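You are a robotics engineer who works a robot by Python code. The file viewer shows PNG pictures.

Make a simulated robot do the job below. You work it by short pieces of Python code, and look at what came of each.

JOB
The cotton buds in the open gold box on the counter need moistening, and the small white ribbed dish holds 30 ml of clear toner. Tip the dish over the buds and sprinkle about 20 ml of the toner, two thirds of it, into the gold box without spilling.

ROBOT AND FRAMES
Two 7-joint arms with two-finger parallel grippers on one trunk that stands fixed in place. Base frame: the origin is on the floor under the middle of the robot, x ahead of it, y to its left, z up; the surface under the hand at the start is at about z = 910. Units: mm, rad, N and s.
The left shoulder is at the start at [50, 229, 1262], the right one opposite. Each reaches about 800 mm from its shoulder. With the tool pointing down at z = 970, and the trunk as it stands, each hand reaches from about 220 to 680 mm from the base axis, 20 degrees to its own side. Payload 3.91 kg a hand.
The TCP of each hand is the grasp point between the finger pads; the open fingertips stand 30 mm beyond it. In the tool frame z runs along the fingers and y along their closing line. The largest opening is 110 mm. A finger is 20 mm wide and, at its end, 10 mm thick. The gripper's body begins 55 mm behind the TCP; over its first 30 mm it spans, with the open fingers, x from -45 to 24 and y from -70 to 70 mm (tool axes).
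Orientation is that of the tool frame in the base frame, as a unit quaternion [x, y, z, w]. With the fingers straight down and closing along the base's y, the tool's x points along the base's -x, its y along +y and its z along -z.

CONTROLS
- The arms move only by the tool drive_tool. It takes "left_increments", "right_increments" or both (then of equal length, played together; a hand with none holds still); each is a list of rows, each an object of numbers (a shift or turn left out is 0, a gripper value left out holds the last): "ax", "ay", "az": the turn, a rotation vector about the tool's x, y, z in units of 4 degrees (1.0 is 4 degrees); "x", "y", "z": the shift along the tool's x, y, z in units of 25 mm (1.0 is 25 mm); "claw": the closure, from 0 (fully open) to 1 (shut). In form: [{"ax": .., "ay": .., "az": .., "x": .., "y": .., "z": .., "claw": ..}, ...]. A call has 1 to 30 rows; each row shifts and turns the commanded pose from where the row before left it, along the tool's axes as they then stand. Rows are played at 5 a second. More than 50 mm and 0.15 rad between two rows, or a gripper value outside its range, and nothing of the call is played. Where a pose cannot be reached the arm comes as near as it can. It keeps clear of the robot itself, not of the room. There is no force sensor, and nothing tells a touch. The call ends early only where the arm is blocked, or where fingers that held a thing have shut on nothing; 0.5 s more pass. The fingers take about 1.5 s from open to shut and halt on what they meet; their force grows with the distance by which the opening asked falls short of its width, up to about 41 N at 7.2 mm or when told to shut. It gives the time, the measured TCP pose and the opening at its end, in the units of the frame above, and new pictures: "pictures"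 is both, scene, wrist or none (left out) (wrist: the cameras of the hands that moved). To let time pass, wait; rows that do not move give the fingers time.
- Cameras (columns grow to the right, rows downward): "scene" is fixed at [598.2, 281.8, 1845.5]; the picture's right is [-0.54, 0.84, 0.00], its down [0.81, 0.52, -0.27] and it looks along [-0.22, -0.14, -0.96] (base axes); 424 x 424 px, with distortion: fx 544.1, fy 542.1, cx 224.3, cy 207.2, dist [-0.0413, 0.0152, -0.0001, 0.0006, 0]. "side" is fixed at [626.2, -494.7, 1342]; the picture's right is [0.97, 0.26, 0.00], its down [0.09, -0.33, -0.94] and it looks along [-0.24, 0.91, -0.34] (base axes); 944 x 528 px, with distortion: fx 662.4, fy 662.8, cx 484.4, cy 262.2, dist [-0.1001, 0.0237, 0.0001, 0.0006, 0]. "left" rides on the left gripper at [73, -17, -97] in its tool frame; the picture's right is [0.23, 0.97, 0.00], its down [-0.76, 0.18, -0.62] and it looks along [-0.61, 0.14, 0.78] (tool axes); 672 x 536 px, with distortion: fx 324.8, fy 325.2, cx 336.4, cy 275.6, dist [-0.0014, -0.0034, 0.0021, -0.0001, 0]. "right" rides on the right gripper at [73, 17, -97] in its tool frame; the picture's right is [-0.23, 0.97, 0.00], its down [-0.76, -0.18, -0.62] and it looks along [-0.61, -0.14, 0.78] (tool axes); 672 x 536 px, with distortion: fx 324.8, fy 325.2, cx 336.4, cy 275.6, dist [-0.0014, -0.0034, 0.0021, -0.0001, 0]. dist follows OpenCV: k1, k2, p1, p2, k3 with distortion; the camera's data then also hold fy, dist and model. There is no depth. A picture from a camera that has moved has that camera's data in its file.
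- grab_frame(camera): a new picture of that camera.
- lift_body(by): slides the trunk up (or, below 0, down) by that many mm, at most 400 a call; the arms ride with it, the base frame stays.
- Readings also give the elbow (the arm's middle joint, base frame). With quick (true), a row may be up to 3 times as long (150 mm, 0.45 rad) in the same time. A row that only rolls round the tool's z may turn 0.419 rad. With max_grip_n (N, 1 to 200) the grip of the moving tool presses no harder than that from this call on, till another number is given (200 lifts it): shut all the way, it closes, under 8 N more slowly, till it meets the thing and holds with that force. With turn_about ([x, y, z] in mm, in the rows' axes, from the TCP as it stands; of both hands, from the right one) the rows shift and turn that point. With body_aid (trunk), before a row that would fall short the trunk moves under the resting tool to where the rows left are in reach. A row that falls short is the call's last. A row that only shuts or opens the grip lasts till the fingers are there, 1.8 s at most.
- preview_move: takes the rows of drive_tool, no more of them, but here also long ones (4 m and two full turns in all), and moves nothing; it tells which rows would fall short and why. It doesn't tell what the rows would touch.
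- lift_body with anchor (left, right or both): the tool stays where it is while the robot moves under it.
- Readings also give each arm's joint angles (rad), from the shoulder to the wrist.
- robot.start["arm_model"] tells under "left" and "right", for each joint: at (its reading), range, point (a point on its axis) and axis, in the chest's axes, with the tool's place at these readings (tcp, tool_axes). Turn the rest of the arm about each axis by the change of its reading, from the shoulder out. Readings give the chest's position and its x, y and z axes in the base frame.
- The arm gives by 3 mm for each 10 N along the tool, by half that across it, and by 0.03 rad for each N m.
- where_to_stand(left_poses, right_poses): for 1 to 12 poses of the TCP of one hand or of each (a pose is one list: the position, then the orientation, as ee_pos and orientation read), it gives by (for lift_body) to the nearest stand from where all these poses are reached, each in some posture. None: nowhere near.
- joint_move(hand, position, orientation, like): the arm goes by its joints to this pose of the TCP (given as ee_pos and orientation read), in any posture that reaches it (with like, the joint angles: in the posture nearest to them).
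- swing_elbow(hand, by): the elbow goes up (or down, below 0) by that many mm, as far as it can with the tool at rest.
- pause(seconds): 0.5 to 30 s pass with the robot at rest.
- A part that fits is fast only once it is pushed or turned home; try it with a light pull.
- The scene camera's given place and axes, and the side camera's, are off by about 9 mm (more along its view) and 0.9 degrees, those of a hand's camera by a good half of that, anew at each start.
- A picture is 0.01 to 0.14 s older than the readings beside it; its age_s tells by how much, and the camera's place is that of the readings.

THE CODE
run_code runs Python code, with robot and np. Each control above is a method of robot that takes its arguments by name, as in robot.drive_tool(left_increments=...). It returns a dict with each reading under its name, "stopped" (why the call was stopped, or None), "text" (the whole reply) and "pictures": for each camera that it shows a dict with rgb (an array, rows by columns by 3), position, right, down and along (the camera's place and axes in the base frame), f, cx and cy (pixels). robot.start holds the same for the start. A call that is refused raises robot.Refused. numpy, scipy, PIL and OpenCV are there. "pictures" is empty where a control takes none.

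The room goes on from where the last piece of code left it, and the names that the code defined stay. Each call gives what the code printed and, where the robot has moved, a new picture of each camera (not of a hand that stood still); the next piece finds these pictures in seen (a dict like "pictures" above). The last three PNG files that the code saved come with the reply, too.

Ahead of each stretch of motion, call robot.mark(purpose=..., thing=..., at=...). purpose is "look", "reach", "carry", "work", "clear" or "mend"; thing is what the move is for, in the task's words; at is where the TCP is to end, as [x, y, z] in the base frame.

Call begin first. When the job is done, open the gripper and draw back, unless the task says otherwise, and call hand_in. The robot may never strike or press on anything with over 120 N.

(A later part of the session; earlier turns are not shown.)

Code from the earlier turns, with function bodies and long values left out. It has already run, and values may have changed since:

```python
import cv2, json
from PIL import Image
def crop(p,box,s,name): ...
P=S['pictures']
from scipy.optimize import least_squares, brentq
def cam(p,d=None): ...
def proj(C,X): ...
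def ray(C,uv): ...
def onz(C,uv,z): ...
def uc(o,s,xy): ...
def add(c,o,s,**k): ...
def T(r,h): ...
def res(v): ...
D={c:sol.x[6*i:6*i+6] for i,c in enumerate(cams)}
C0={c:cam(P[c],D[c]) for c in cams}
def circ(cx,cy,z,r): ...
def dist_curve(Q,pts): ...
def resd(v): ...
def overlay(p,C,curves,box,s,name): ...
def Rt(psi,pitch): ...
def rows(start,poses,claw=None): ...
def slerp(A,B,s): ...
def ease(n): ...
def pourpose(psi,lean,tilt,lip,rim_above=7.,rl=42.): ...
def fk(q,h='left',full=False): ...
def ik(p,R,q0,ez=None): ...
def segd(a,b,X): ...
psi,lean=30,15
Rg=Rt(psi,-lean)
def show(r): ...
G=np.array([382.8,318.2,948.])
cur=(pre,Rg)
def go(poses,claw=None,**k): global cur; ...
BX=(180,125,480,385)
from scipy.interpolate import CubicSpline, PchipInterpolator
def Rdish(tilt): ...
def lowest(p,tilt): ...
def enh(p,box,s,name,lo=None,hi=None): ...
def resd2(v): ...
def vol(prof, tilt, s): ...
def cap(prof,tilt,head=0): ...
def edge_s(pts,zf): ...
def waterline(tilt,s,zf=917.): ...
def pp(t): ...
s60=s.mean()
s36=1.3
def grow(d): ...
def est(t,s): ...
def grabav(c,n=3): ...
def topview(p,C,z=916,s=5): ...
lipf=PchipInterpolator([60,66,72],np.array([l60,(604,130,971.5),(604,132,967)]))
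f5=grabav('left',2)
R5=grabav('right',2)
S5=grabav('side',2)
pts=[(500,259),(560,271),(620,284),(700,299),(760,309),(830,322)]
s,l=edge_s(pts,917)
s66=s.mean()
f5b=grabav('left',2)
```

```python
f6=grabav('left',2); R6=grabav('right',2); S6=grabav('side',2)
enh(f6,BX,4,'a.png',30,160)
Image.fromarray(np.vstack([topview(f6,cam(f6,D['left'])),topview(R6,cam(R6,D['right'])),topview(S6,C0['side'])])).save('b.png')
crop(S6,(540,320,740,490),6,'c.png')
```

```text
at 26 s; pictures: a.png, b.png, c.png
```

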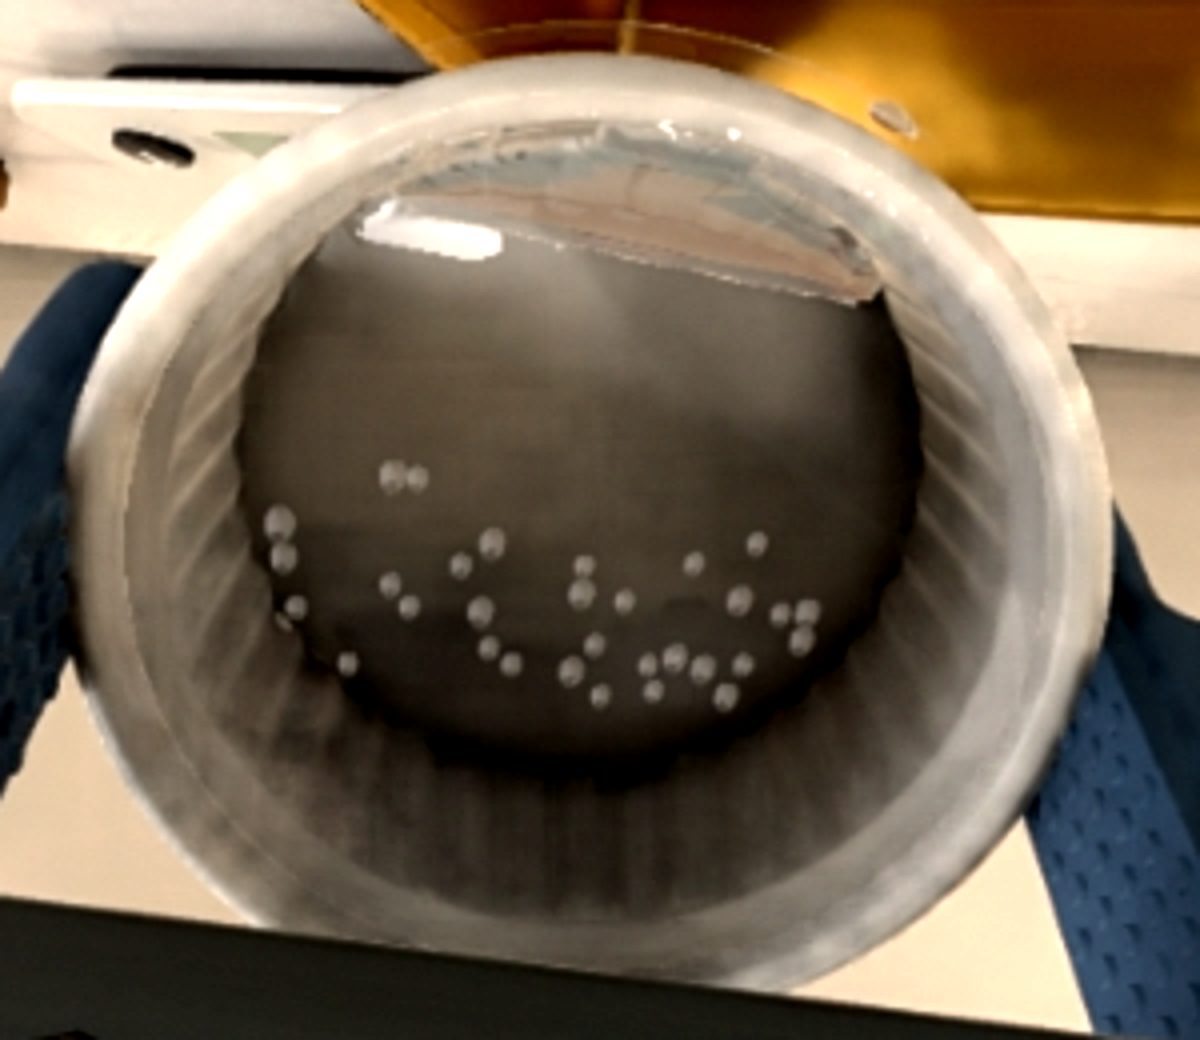

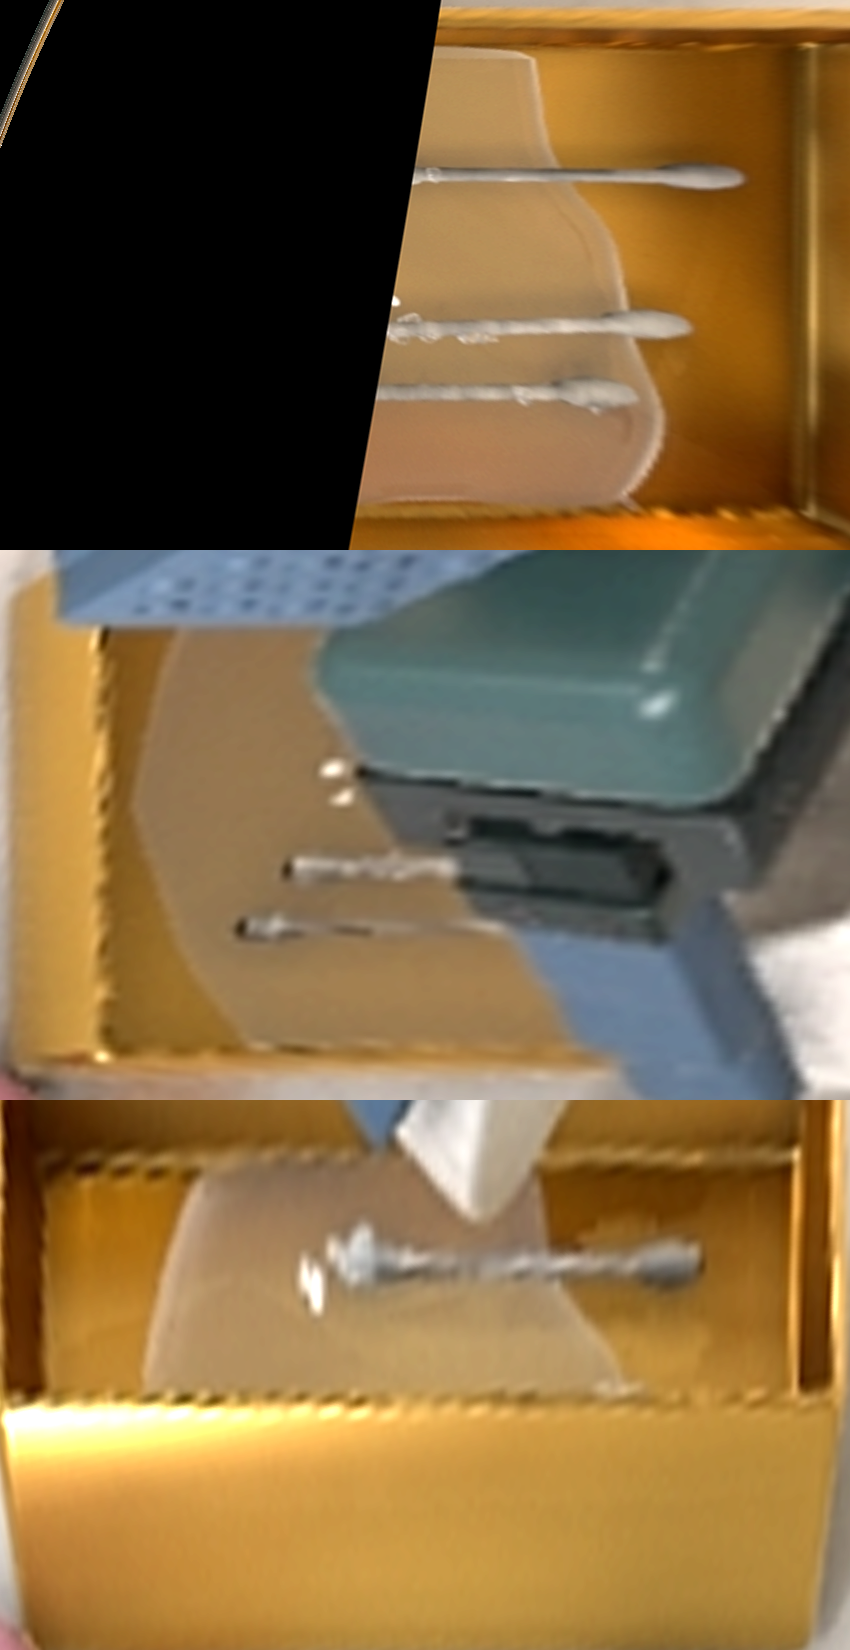

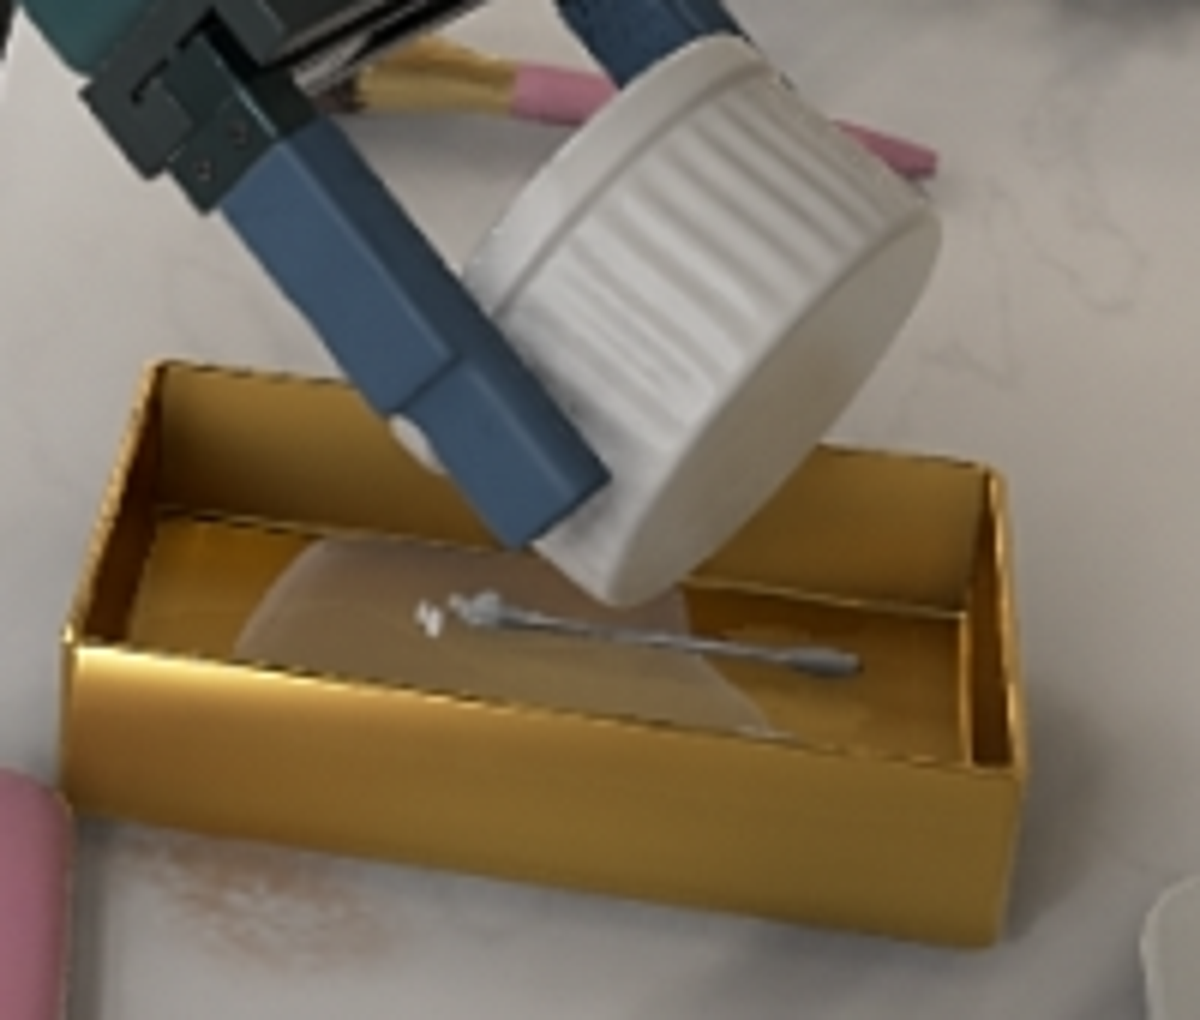

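```python
s,l=edge_s([(550,242),(610,254),(680,270),(740,281),(800,293)],917); s69=s.mean(); print(s.round(1),{a:round(float(b),1) for a,b in est(69.1,s69).items()})
l69=lipf(69)
lipb=PchipInterpolator([36,50,60,69],np.array([(602,138,990),(603,135,983),(604,133,976.5),l69]))
back=[pourpose(psi,lean,t,lipb(t)) for t in 69-33*ease(9)]
robot.mark(purpose='work',thing='small white ribbed dish, tipped back to end the pour',at=back[-1][0].tolist())
r7=go(back)
```

```text
[25.4 25.5 25.3 25.5 25.5] {'raw': 6.9, 'grow': 11.7, 'cyl': 10.5, 'off': 12.7, 'offv': 10.4, 'offn': 8.4, 'scale': 8.4}
t 28.2 stop None pos [ 636.3  119.8 1009.7] err [1.3 0.8 0.7] [-0.08 -0.23 -0.02] gap 87.3 [1.377, 0.415, -1.475, 1.134, 1.326, -1.148, 0.213] [338.7, 333.4, 1209.4]
at 28 s; pictures: scene, left, side
```

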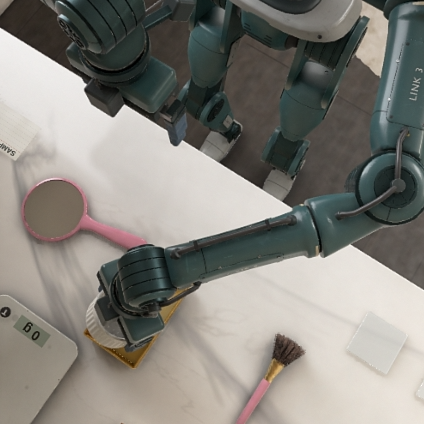

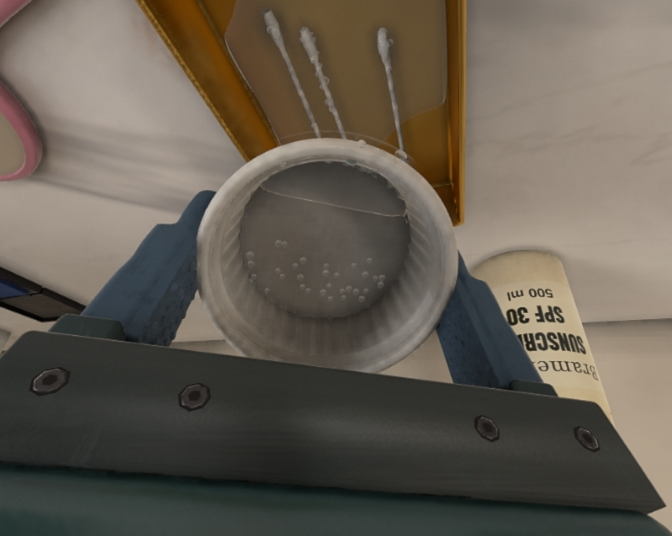

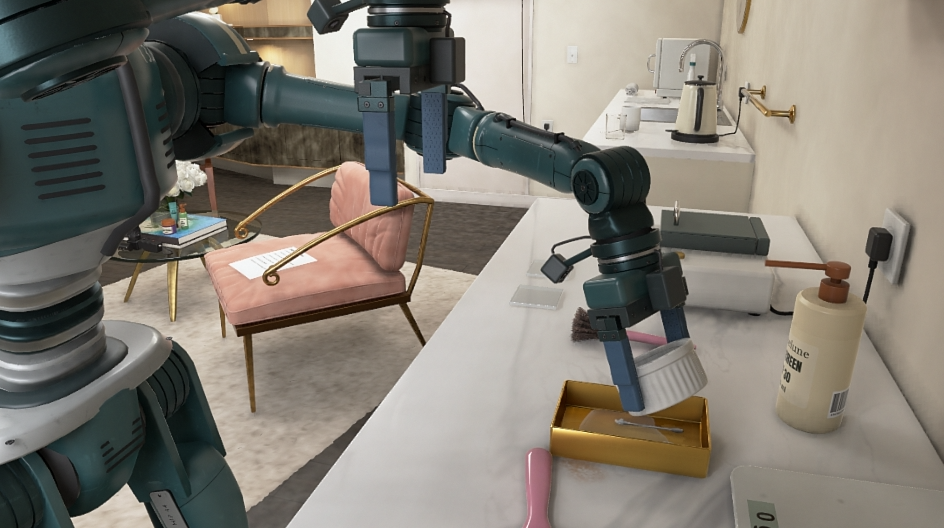

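```python
f7=grabav('left',2)
enh(f7,BX,4,'a.png',30,150)
Image.fromarray(topview(f7,cam(f7,D['left']))).save('b.png')
```

```text
at 29 s; pictures: a.png, b.png
```

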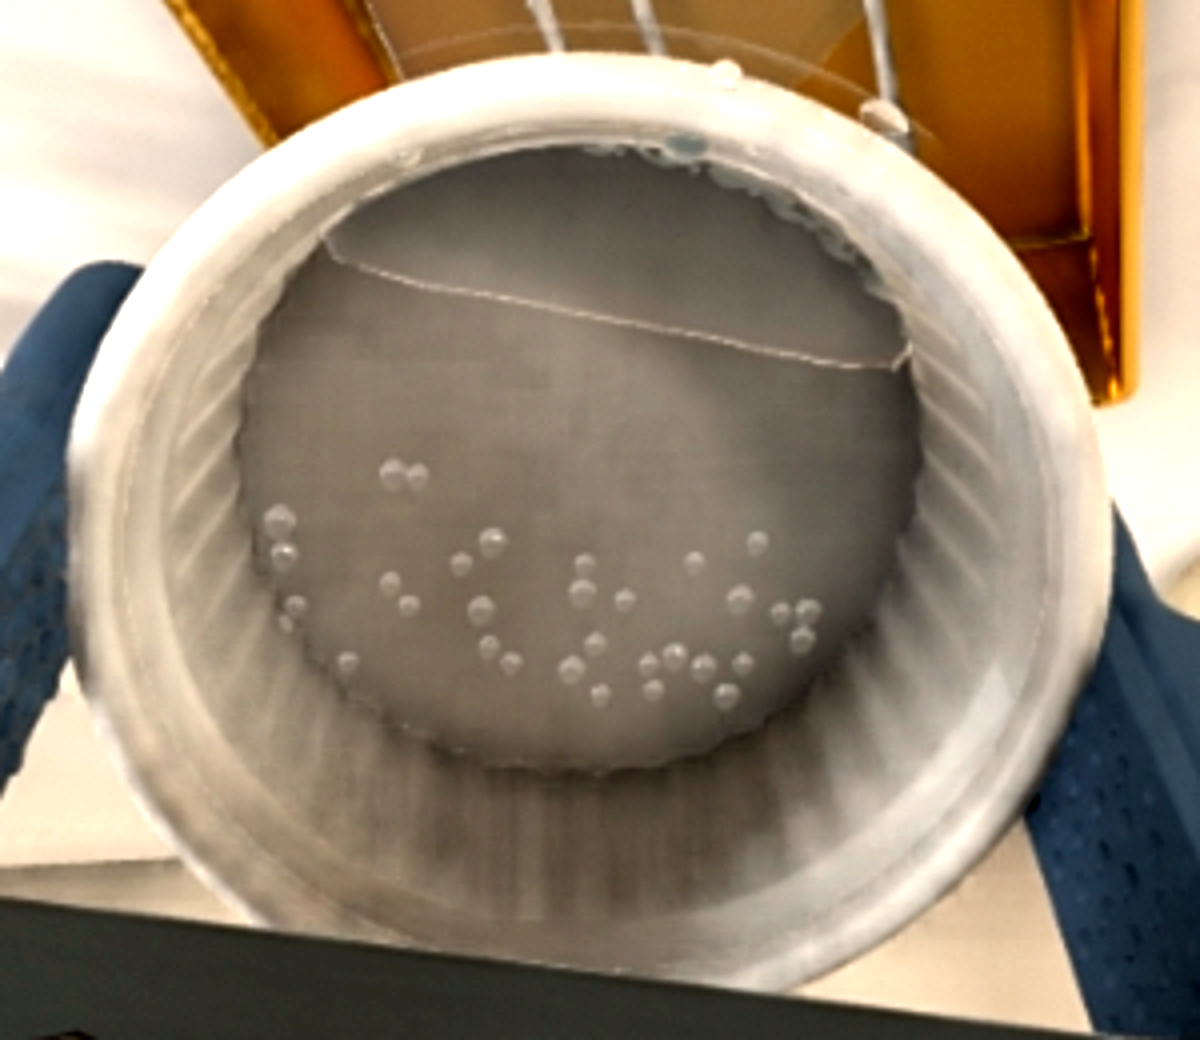

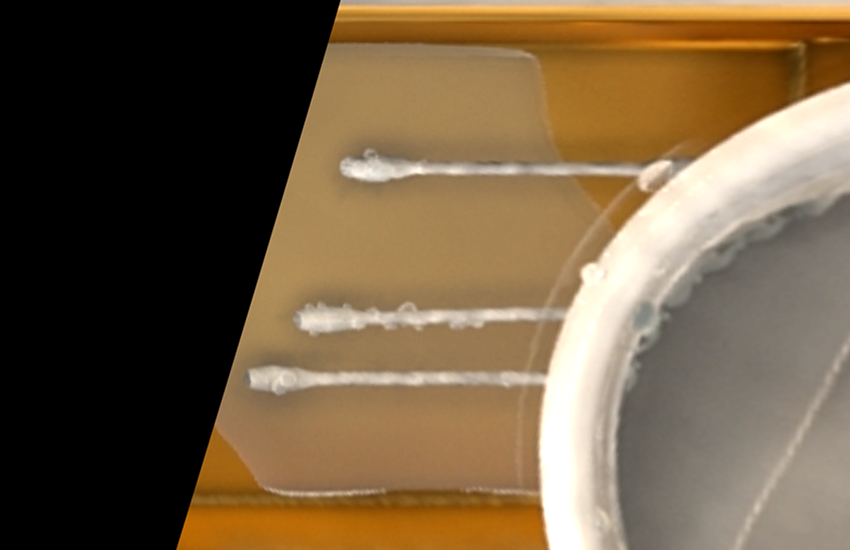

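```python
s,l=edge_s([(430,287),(500,299),(570,313),(640,326),(710,340),(780,353),(840,363)],917); s7=s.mean(); print(s.round(1),{a:round(float(b),1) for a,b in est(36,s7).items()})
# radius and edge offset that fit both: 29.6 ml at the start, equal volume at 69 and 36 degrees
for R in (37.8,38.5,39.2,40.,40.5):
    pf=[(R,0),(max(R+.01,38.6),28.4),(max(R+.02,40.4),34.3),(42,38)]
    o=brentq(lambda o:vol(pf,36,s36-o)-29.5,-3,8)
    print(R,round(o,1),[round(vol(pf,36,s7-o-e),1) for e in(0,1,2)],[round(vol(pf,69.1,s69-e),1) for e in(-.5,0,.5,1)])
```

```text
[18.4 18.6 18.6 18.7 18.8 18.9 19.1] {'raw': 5.0, 'grow': 7.0, 'cyl': 7.2, 'off': 7.3, 'offv': 7.3, 'offn': 7.3, 'scale': 6.1}
37.8 2.9 [np.float64(7.3), np.float64(8.1), np.float64(9.0)] [np.float64(6.3), np.float64(7.1), np.float64(7.9), np.float64(8.8)]
38.5 2.3 [np.float64(7.3), np.float64(8.1), np.float64(9.0)] [np.float64(6.9), np.float64(7.6), np.float64(8.5), np.float64(9.3)]
39.2 1.5 [np.float64(7.3), np.float64(8.1), np.float64(9.0)] [np.float64(7.8), np.float64(8.6), np.float64(9.5), np.float64(10.4)]
40.0 0.5 [np.float64(7.2), np.float64(8.0), np.float64(8.9)] [np.float64(9.0), np.float64(9.9), np.float64(10.8), np.float64(11.7)]
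40.5 -0.2 [np.float64(7.1), np.float64(7.9), np.float64(8.8)] [np.float64(9.8), np.float64(10.7), np.float64(11.7), np.float64(12.7)]
at 29 s; pictures: none, as the robot has not moved
```

```python
Gp=G+[-0.8,0.3,-0.6]
u=np.array([0,.17,.45,.75,.9,1.]); W=np.array([cur[0],[596,140,1014],[515,212,1013],[412,293,1002],Gp+[2,-2,25],Gp])
sp=PchipInterpolator(u,W); ss=ease(24); tt=np.r_[36*(1-ease(10)),np.zeros(14)]
ret=[(sp(s),Rt(psi,t-lean)) for s,t in zip(ss,tt)]
for (p,R),t in zip(ret,tt): print(p.round(),round(t,1),lowest(p,t).round(),round(np.linalg.norm(p-190*R[:,2]-[50,229,1262])))
tx=robot.preview_move(left_increments=rows(cur,ret))['text']; print(tx)
assert 'every row is in reach' in tx and min(lowest(p,t)[2] for (p,R),t in list(zip(ret,tt))[:15])>951
robot.mark(purpose='carry',thing='small white ribbed dish',at=Gp.tolist())
r8=go(ret,pictures='both')
crop(r8['pictures']['left'],BX,4,'a.png')
```

```text
[ 634.  119. 1009.] 35.0 [622. 126. 953.] 538
[ 631.  121. 1010.] 32.3 [617. 129. 955.] 543
[ 626.  123. 1011.] 28.2 [609. 133. 957.] 549
[ 619.  126. 1012.] 23.3 [598. 138. 960.] 556
[ 610.  131. 1013.] 18.0 [585. 146. 964.] 562
[ 599.  138. 1014.] 12.7 [570. 155. 967.] 567
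[ 587.  147. 1014.] 7.8 [554. 165. 971.] 569
[ 572.  159. 1014.] 3.7 [537. 179. 973.] 565
[ 556.  174. 1014.] 1.0 [519. 195. 975.] 555
[ 538.  191. 1013.] 0.0 [575. 170. 975.] 538
[ 519.  209. 1013.] 0.0 [556. 187. 975.] 518
[ 498.  226. 1012.] 0.0 [535. 204. 974.] 496
[ 475.  244. 1011.] 0.0 [512. 223. 973.] 472
[ 452.  262. 1009.] 0.0 [489. 241. 971.] 450
[ 431.  278. 1006.] 0.0 [468. 257. 968.] 430
[ 414.  291. 1003.] 0.0 [451. 270. 965.] 416
[401. 302. 996.] 0.0 [438. 280. 958.] 405
[391. 311. 986.] 0.0 [428. 289. 948.] 398
[385. 316. 975.] 0.0 [422. 294. 937.] 396
[383. 317. 966.] 0.0 [420. 296. 928.] 397
[382. 318. 959.] 0.0 [420. 297. 921.] 399
[382. 318. 953.] 0.0 [419. 297. 915.] 401
[382. 318. 949.] 0.0 [419. 297. 911.] 402
[382. 318. 947.] 0.0 [419. 297. 909.] 402
every row is in reach
t 34.3 stop None pos [383.2 318.2 948.3] err [ 1.2 -0.3  0.9] [-0.14  0.04  0.04] gap 87.3 [1.285, 1.059, -1.63, 1.838, 1.419, -1.564, 0.276] [212.4, 490.8, 1212.7]
at 34 s; pictures: scene, left, side, a.png
```

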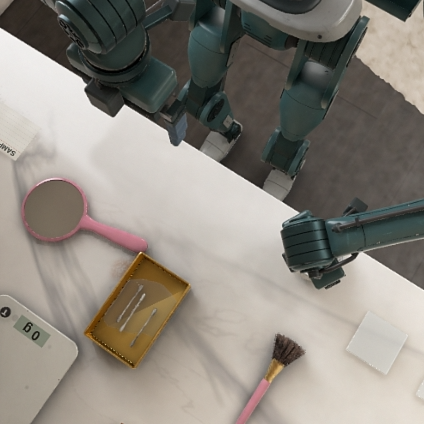

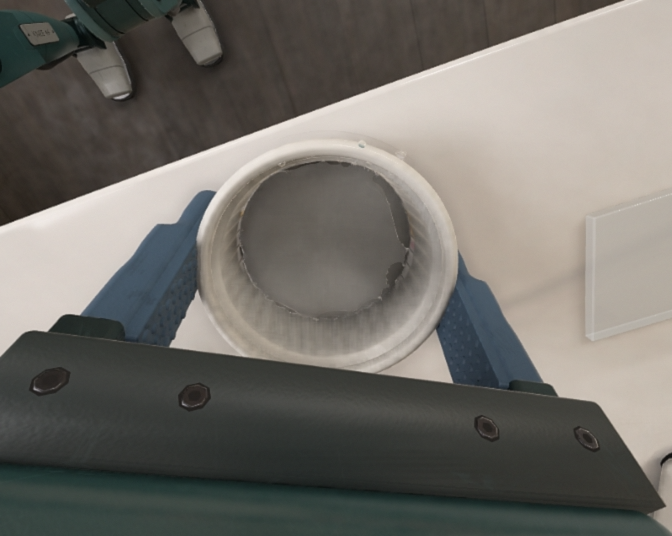

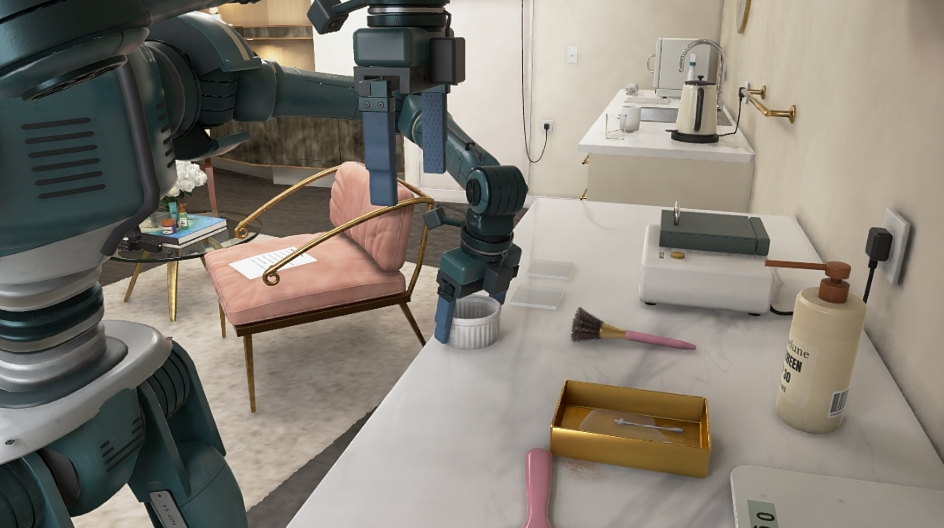

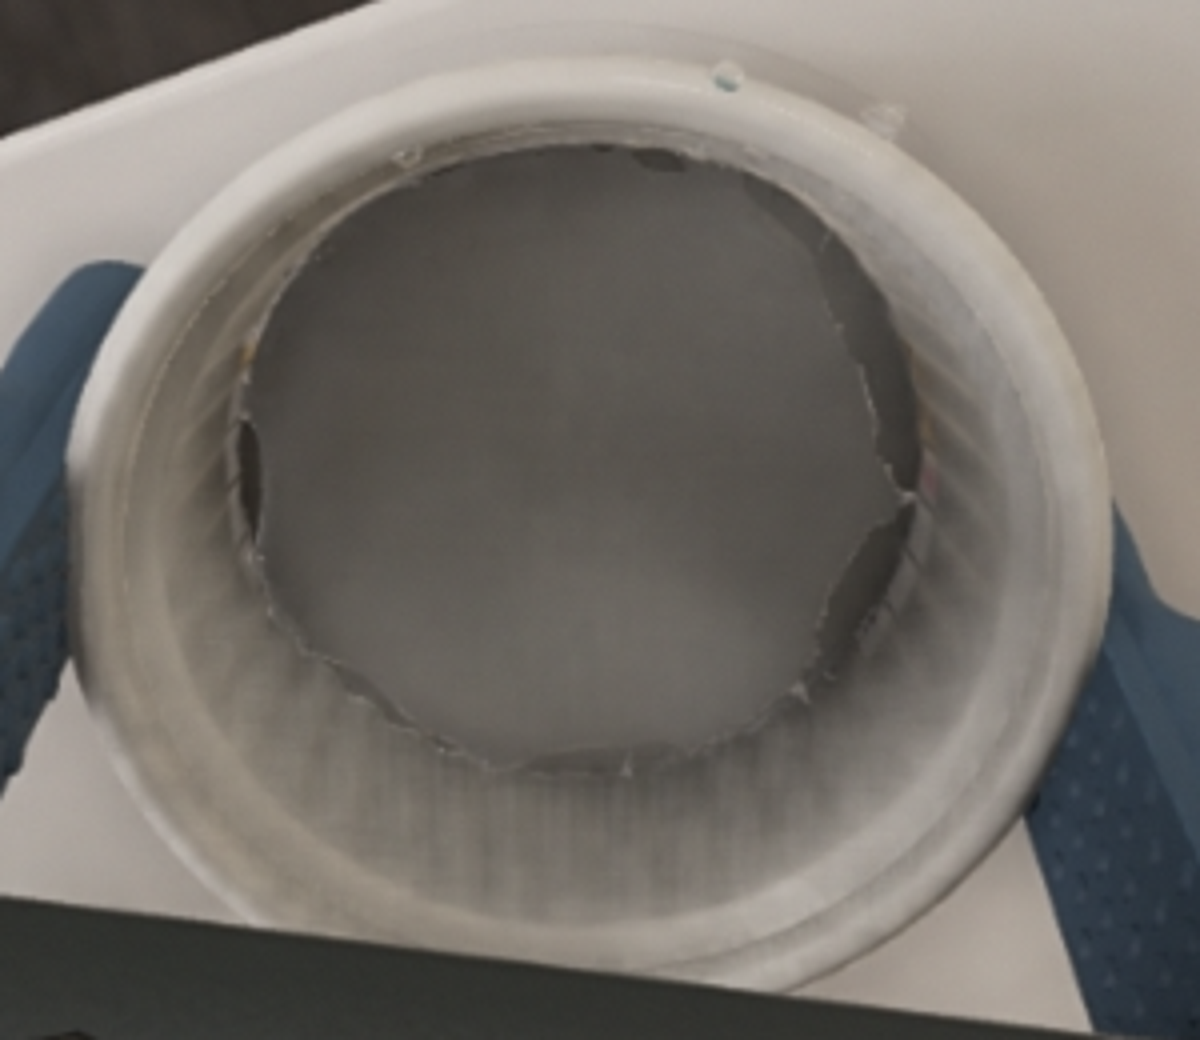

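```python
up=Gp+[0,0,130]
robot.mark(purpose='clear',thing='small white ribbed dish',at=up.tolist())
r9=go([(Gp,Rg)],claw=0)
assert r9['left_finger_gap']>105
r10=go([(Gp+(up-Gp)*s,Rg) for s in ease(7)],pictures='both')
crop(r10['pictures']['scene'],(70,200,370,390),4,'a.png')
enh(grabav('right',2),(330,0,672,320),3,'b.png')
crop(grabav('side',2),(410,270,740,500),4,'c.png')
```

```text
t 35.1 stop None pos [382.2 317.5 948.2] err [ 0.2 -1.   0.8] [-0.14  0.04  0.04] gap 110.0 [1.281, 1.059, -1.632, 1.84, 1.419, -1.56, 0.278] [212.4, 490.8, 1212.7]
t 36.9 stop None pos [ 382.3  318.4 1077.7] err [ 0.3 -0.1  0.3] [-0.17 -0.09  0.01] gap 110.0 [1.513, 1.115, -1.503, 1.93, 1.628, -1.845, 0.3] [203.6, 501.9, 1254.6]
at 37 s; pictures: scene, left, side, a.png, b.png, c.png
```

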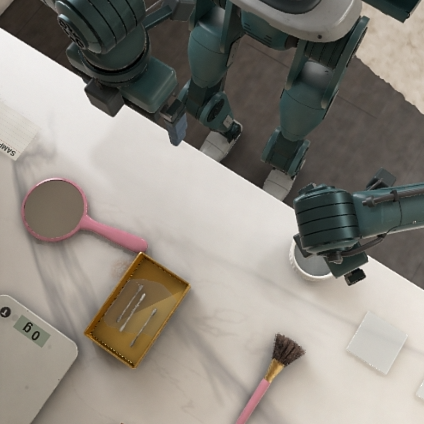

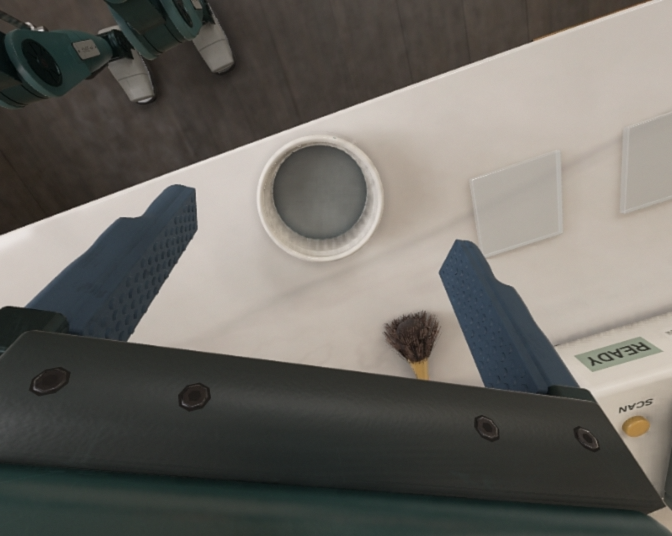

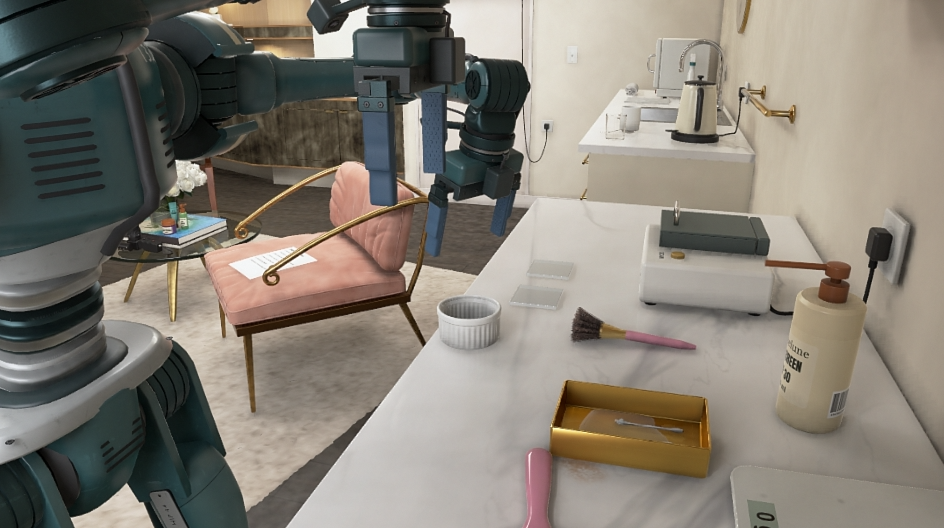

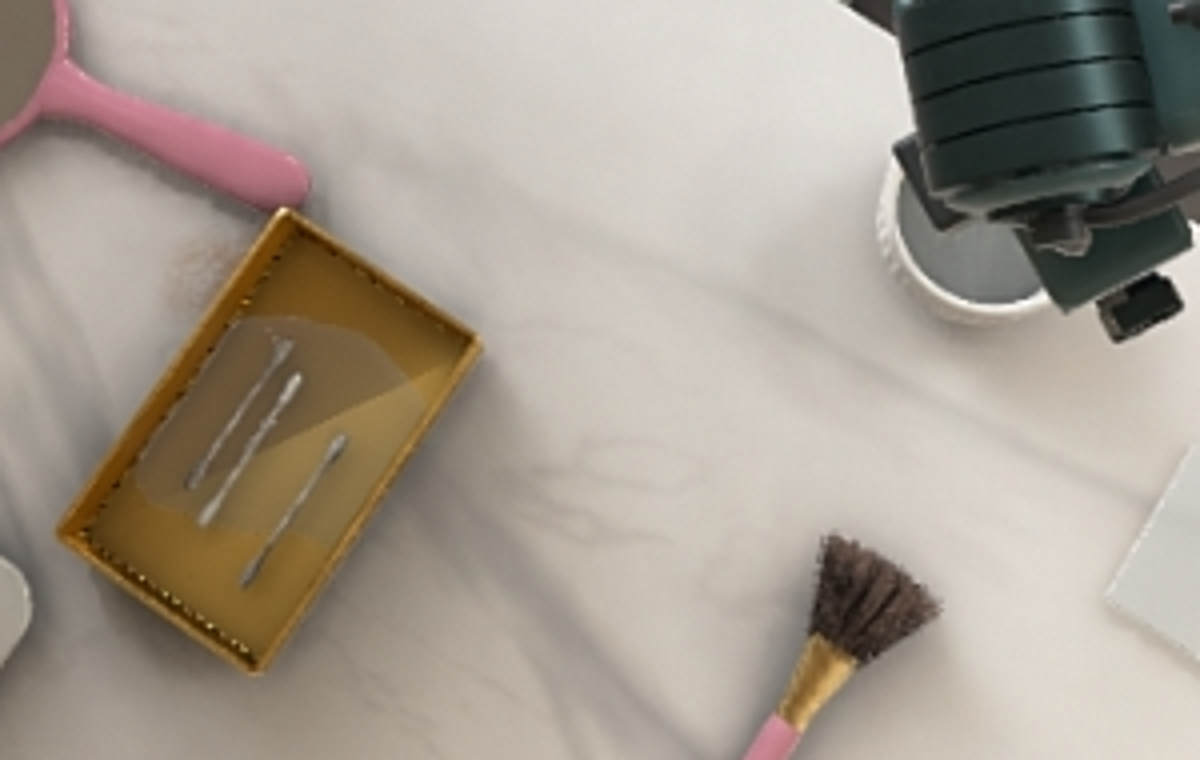

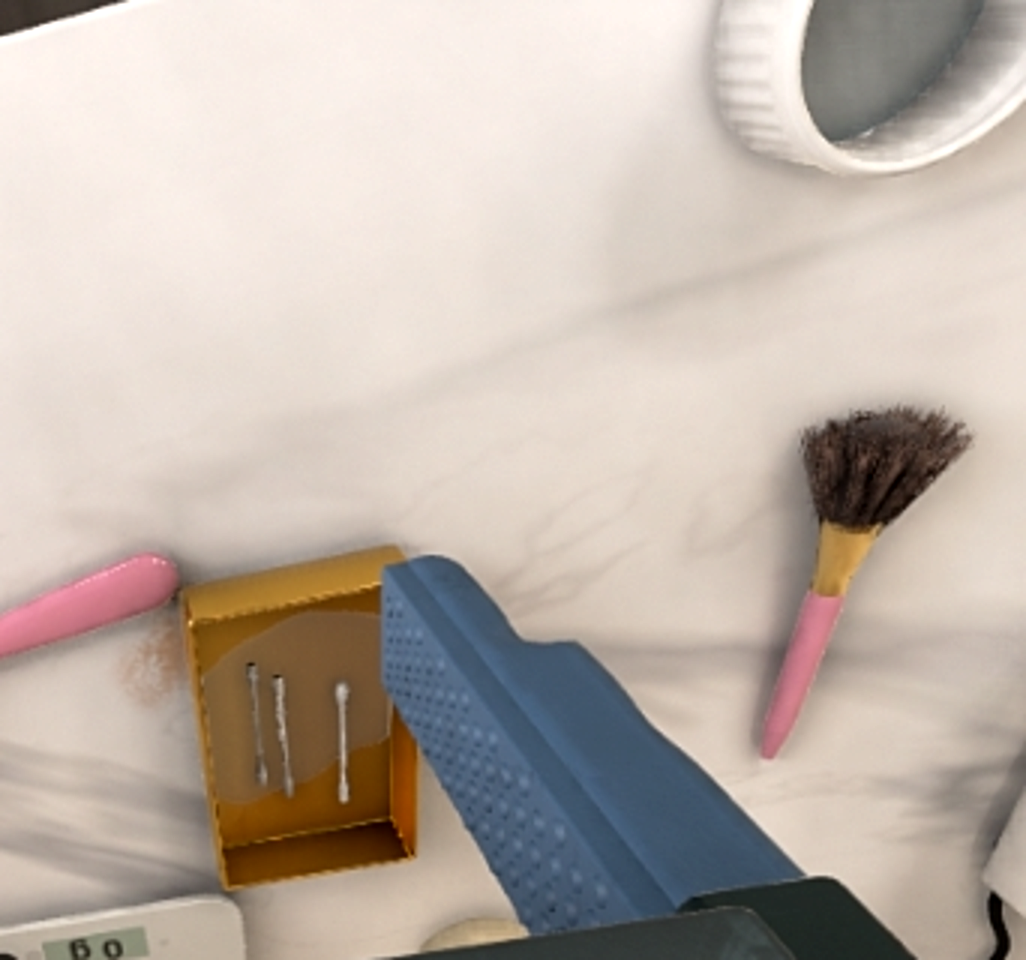

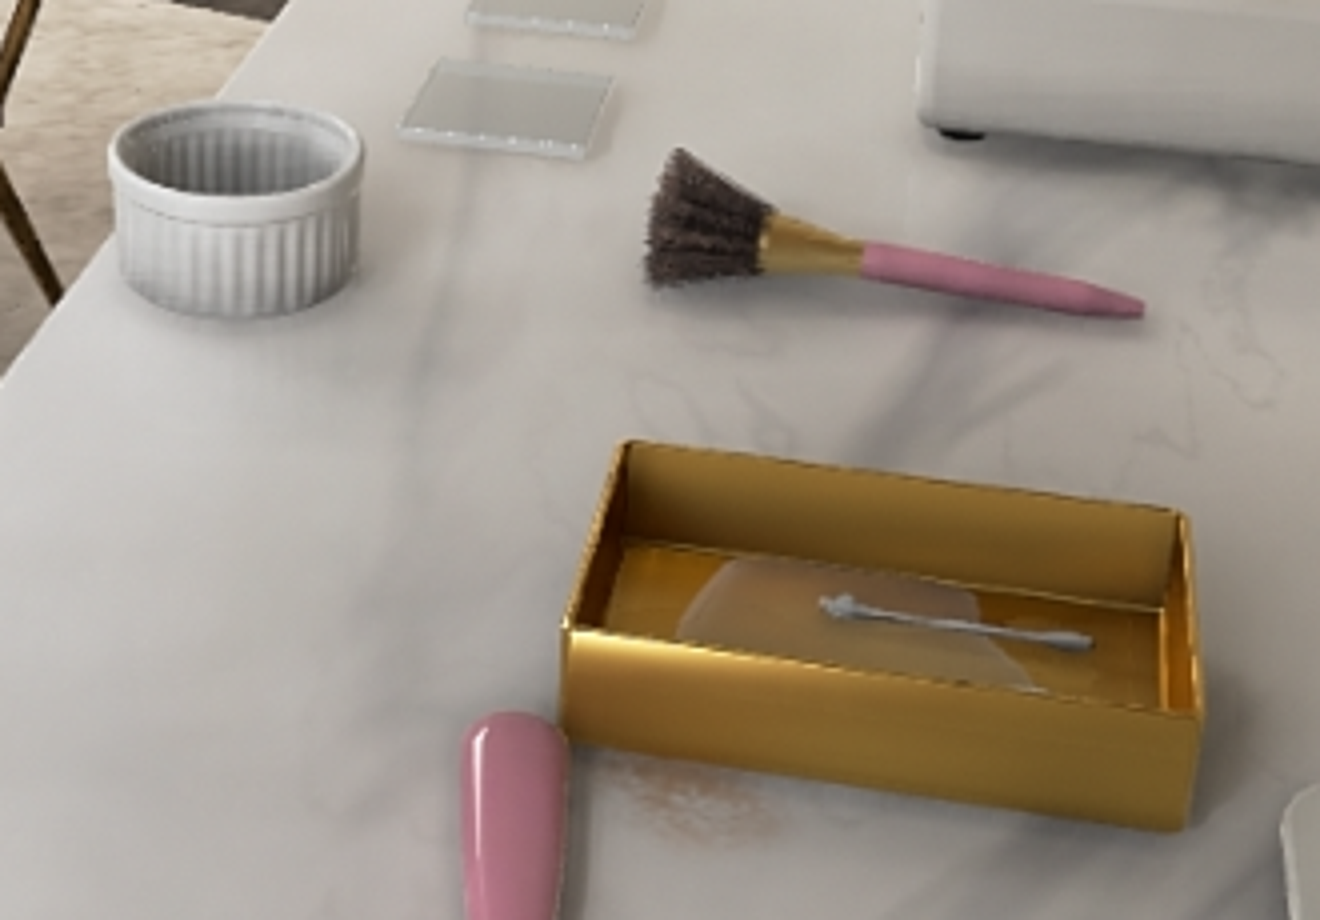

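```python
f10=grabav('left',3); C10=cam(f10,D['left']); R10=grabav('right',3)
enh(f10,(245,120,395,275),7,'a.png')
Image.fromarray(np.vstack([np.array(Image.fromarray(p['rgb']).crop((560,0,672,65)).resize((1120,650),Image.BICUBIC)) for p in (P['right'],R10)])).save('b.png')
```

```text
at 37 s; pictures: a.png, b.png
```

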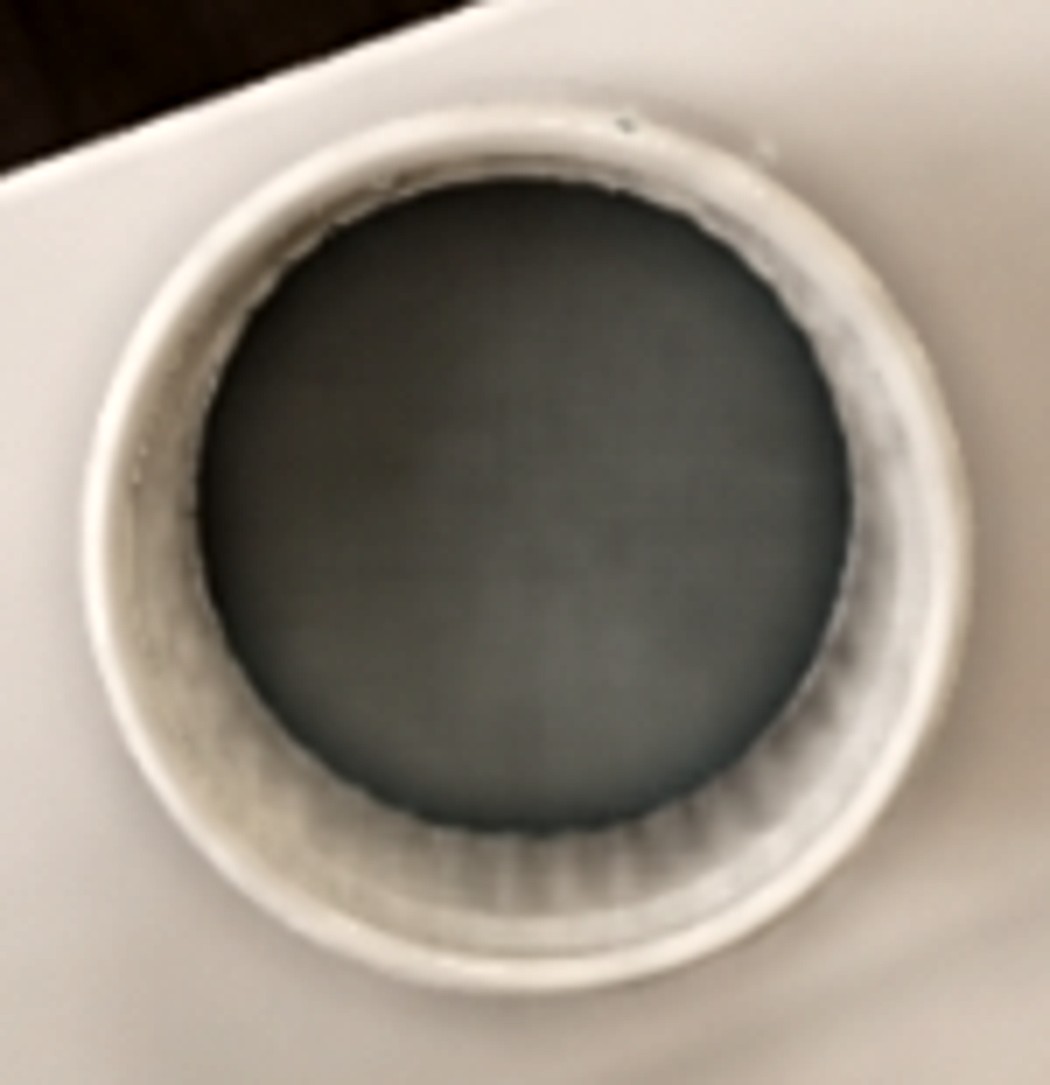

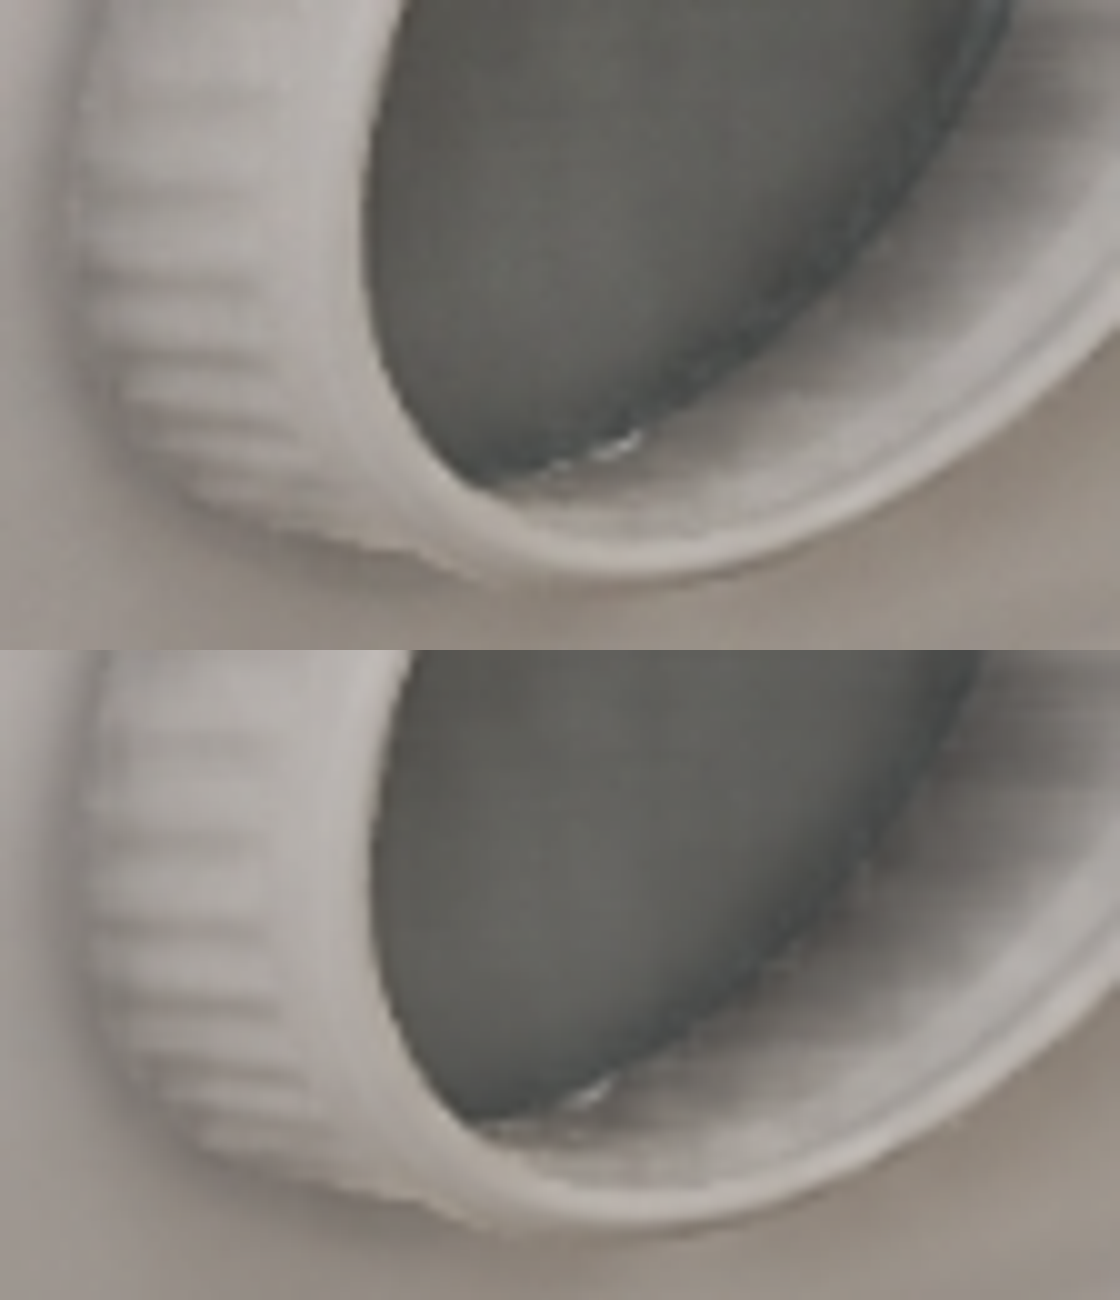

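Request:
hand_in()

```text
Handed in.
```

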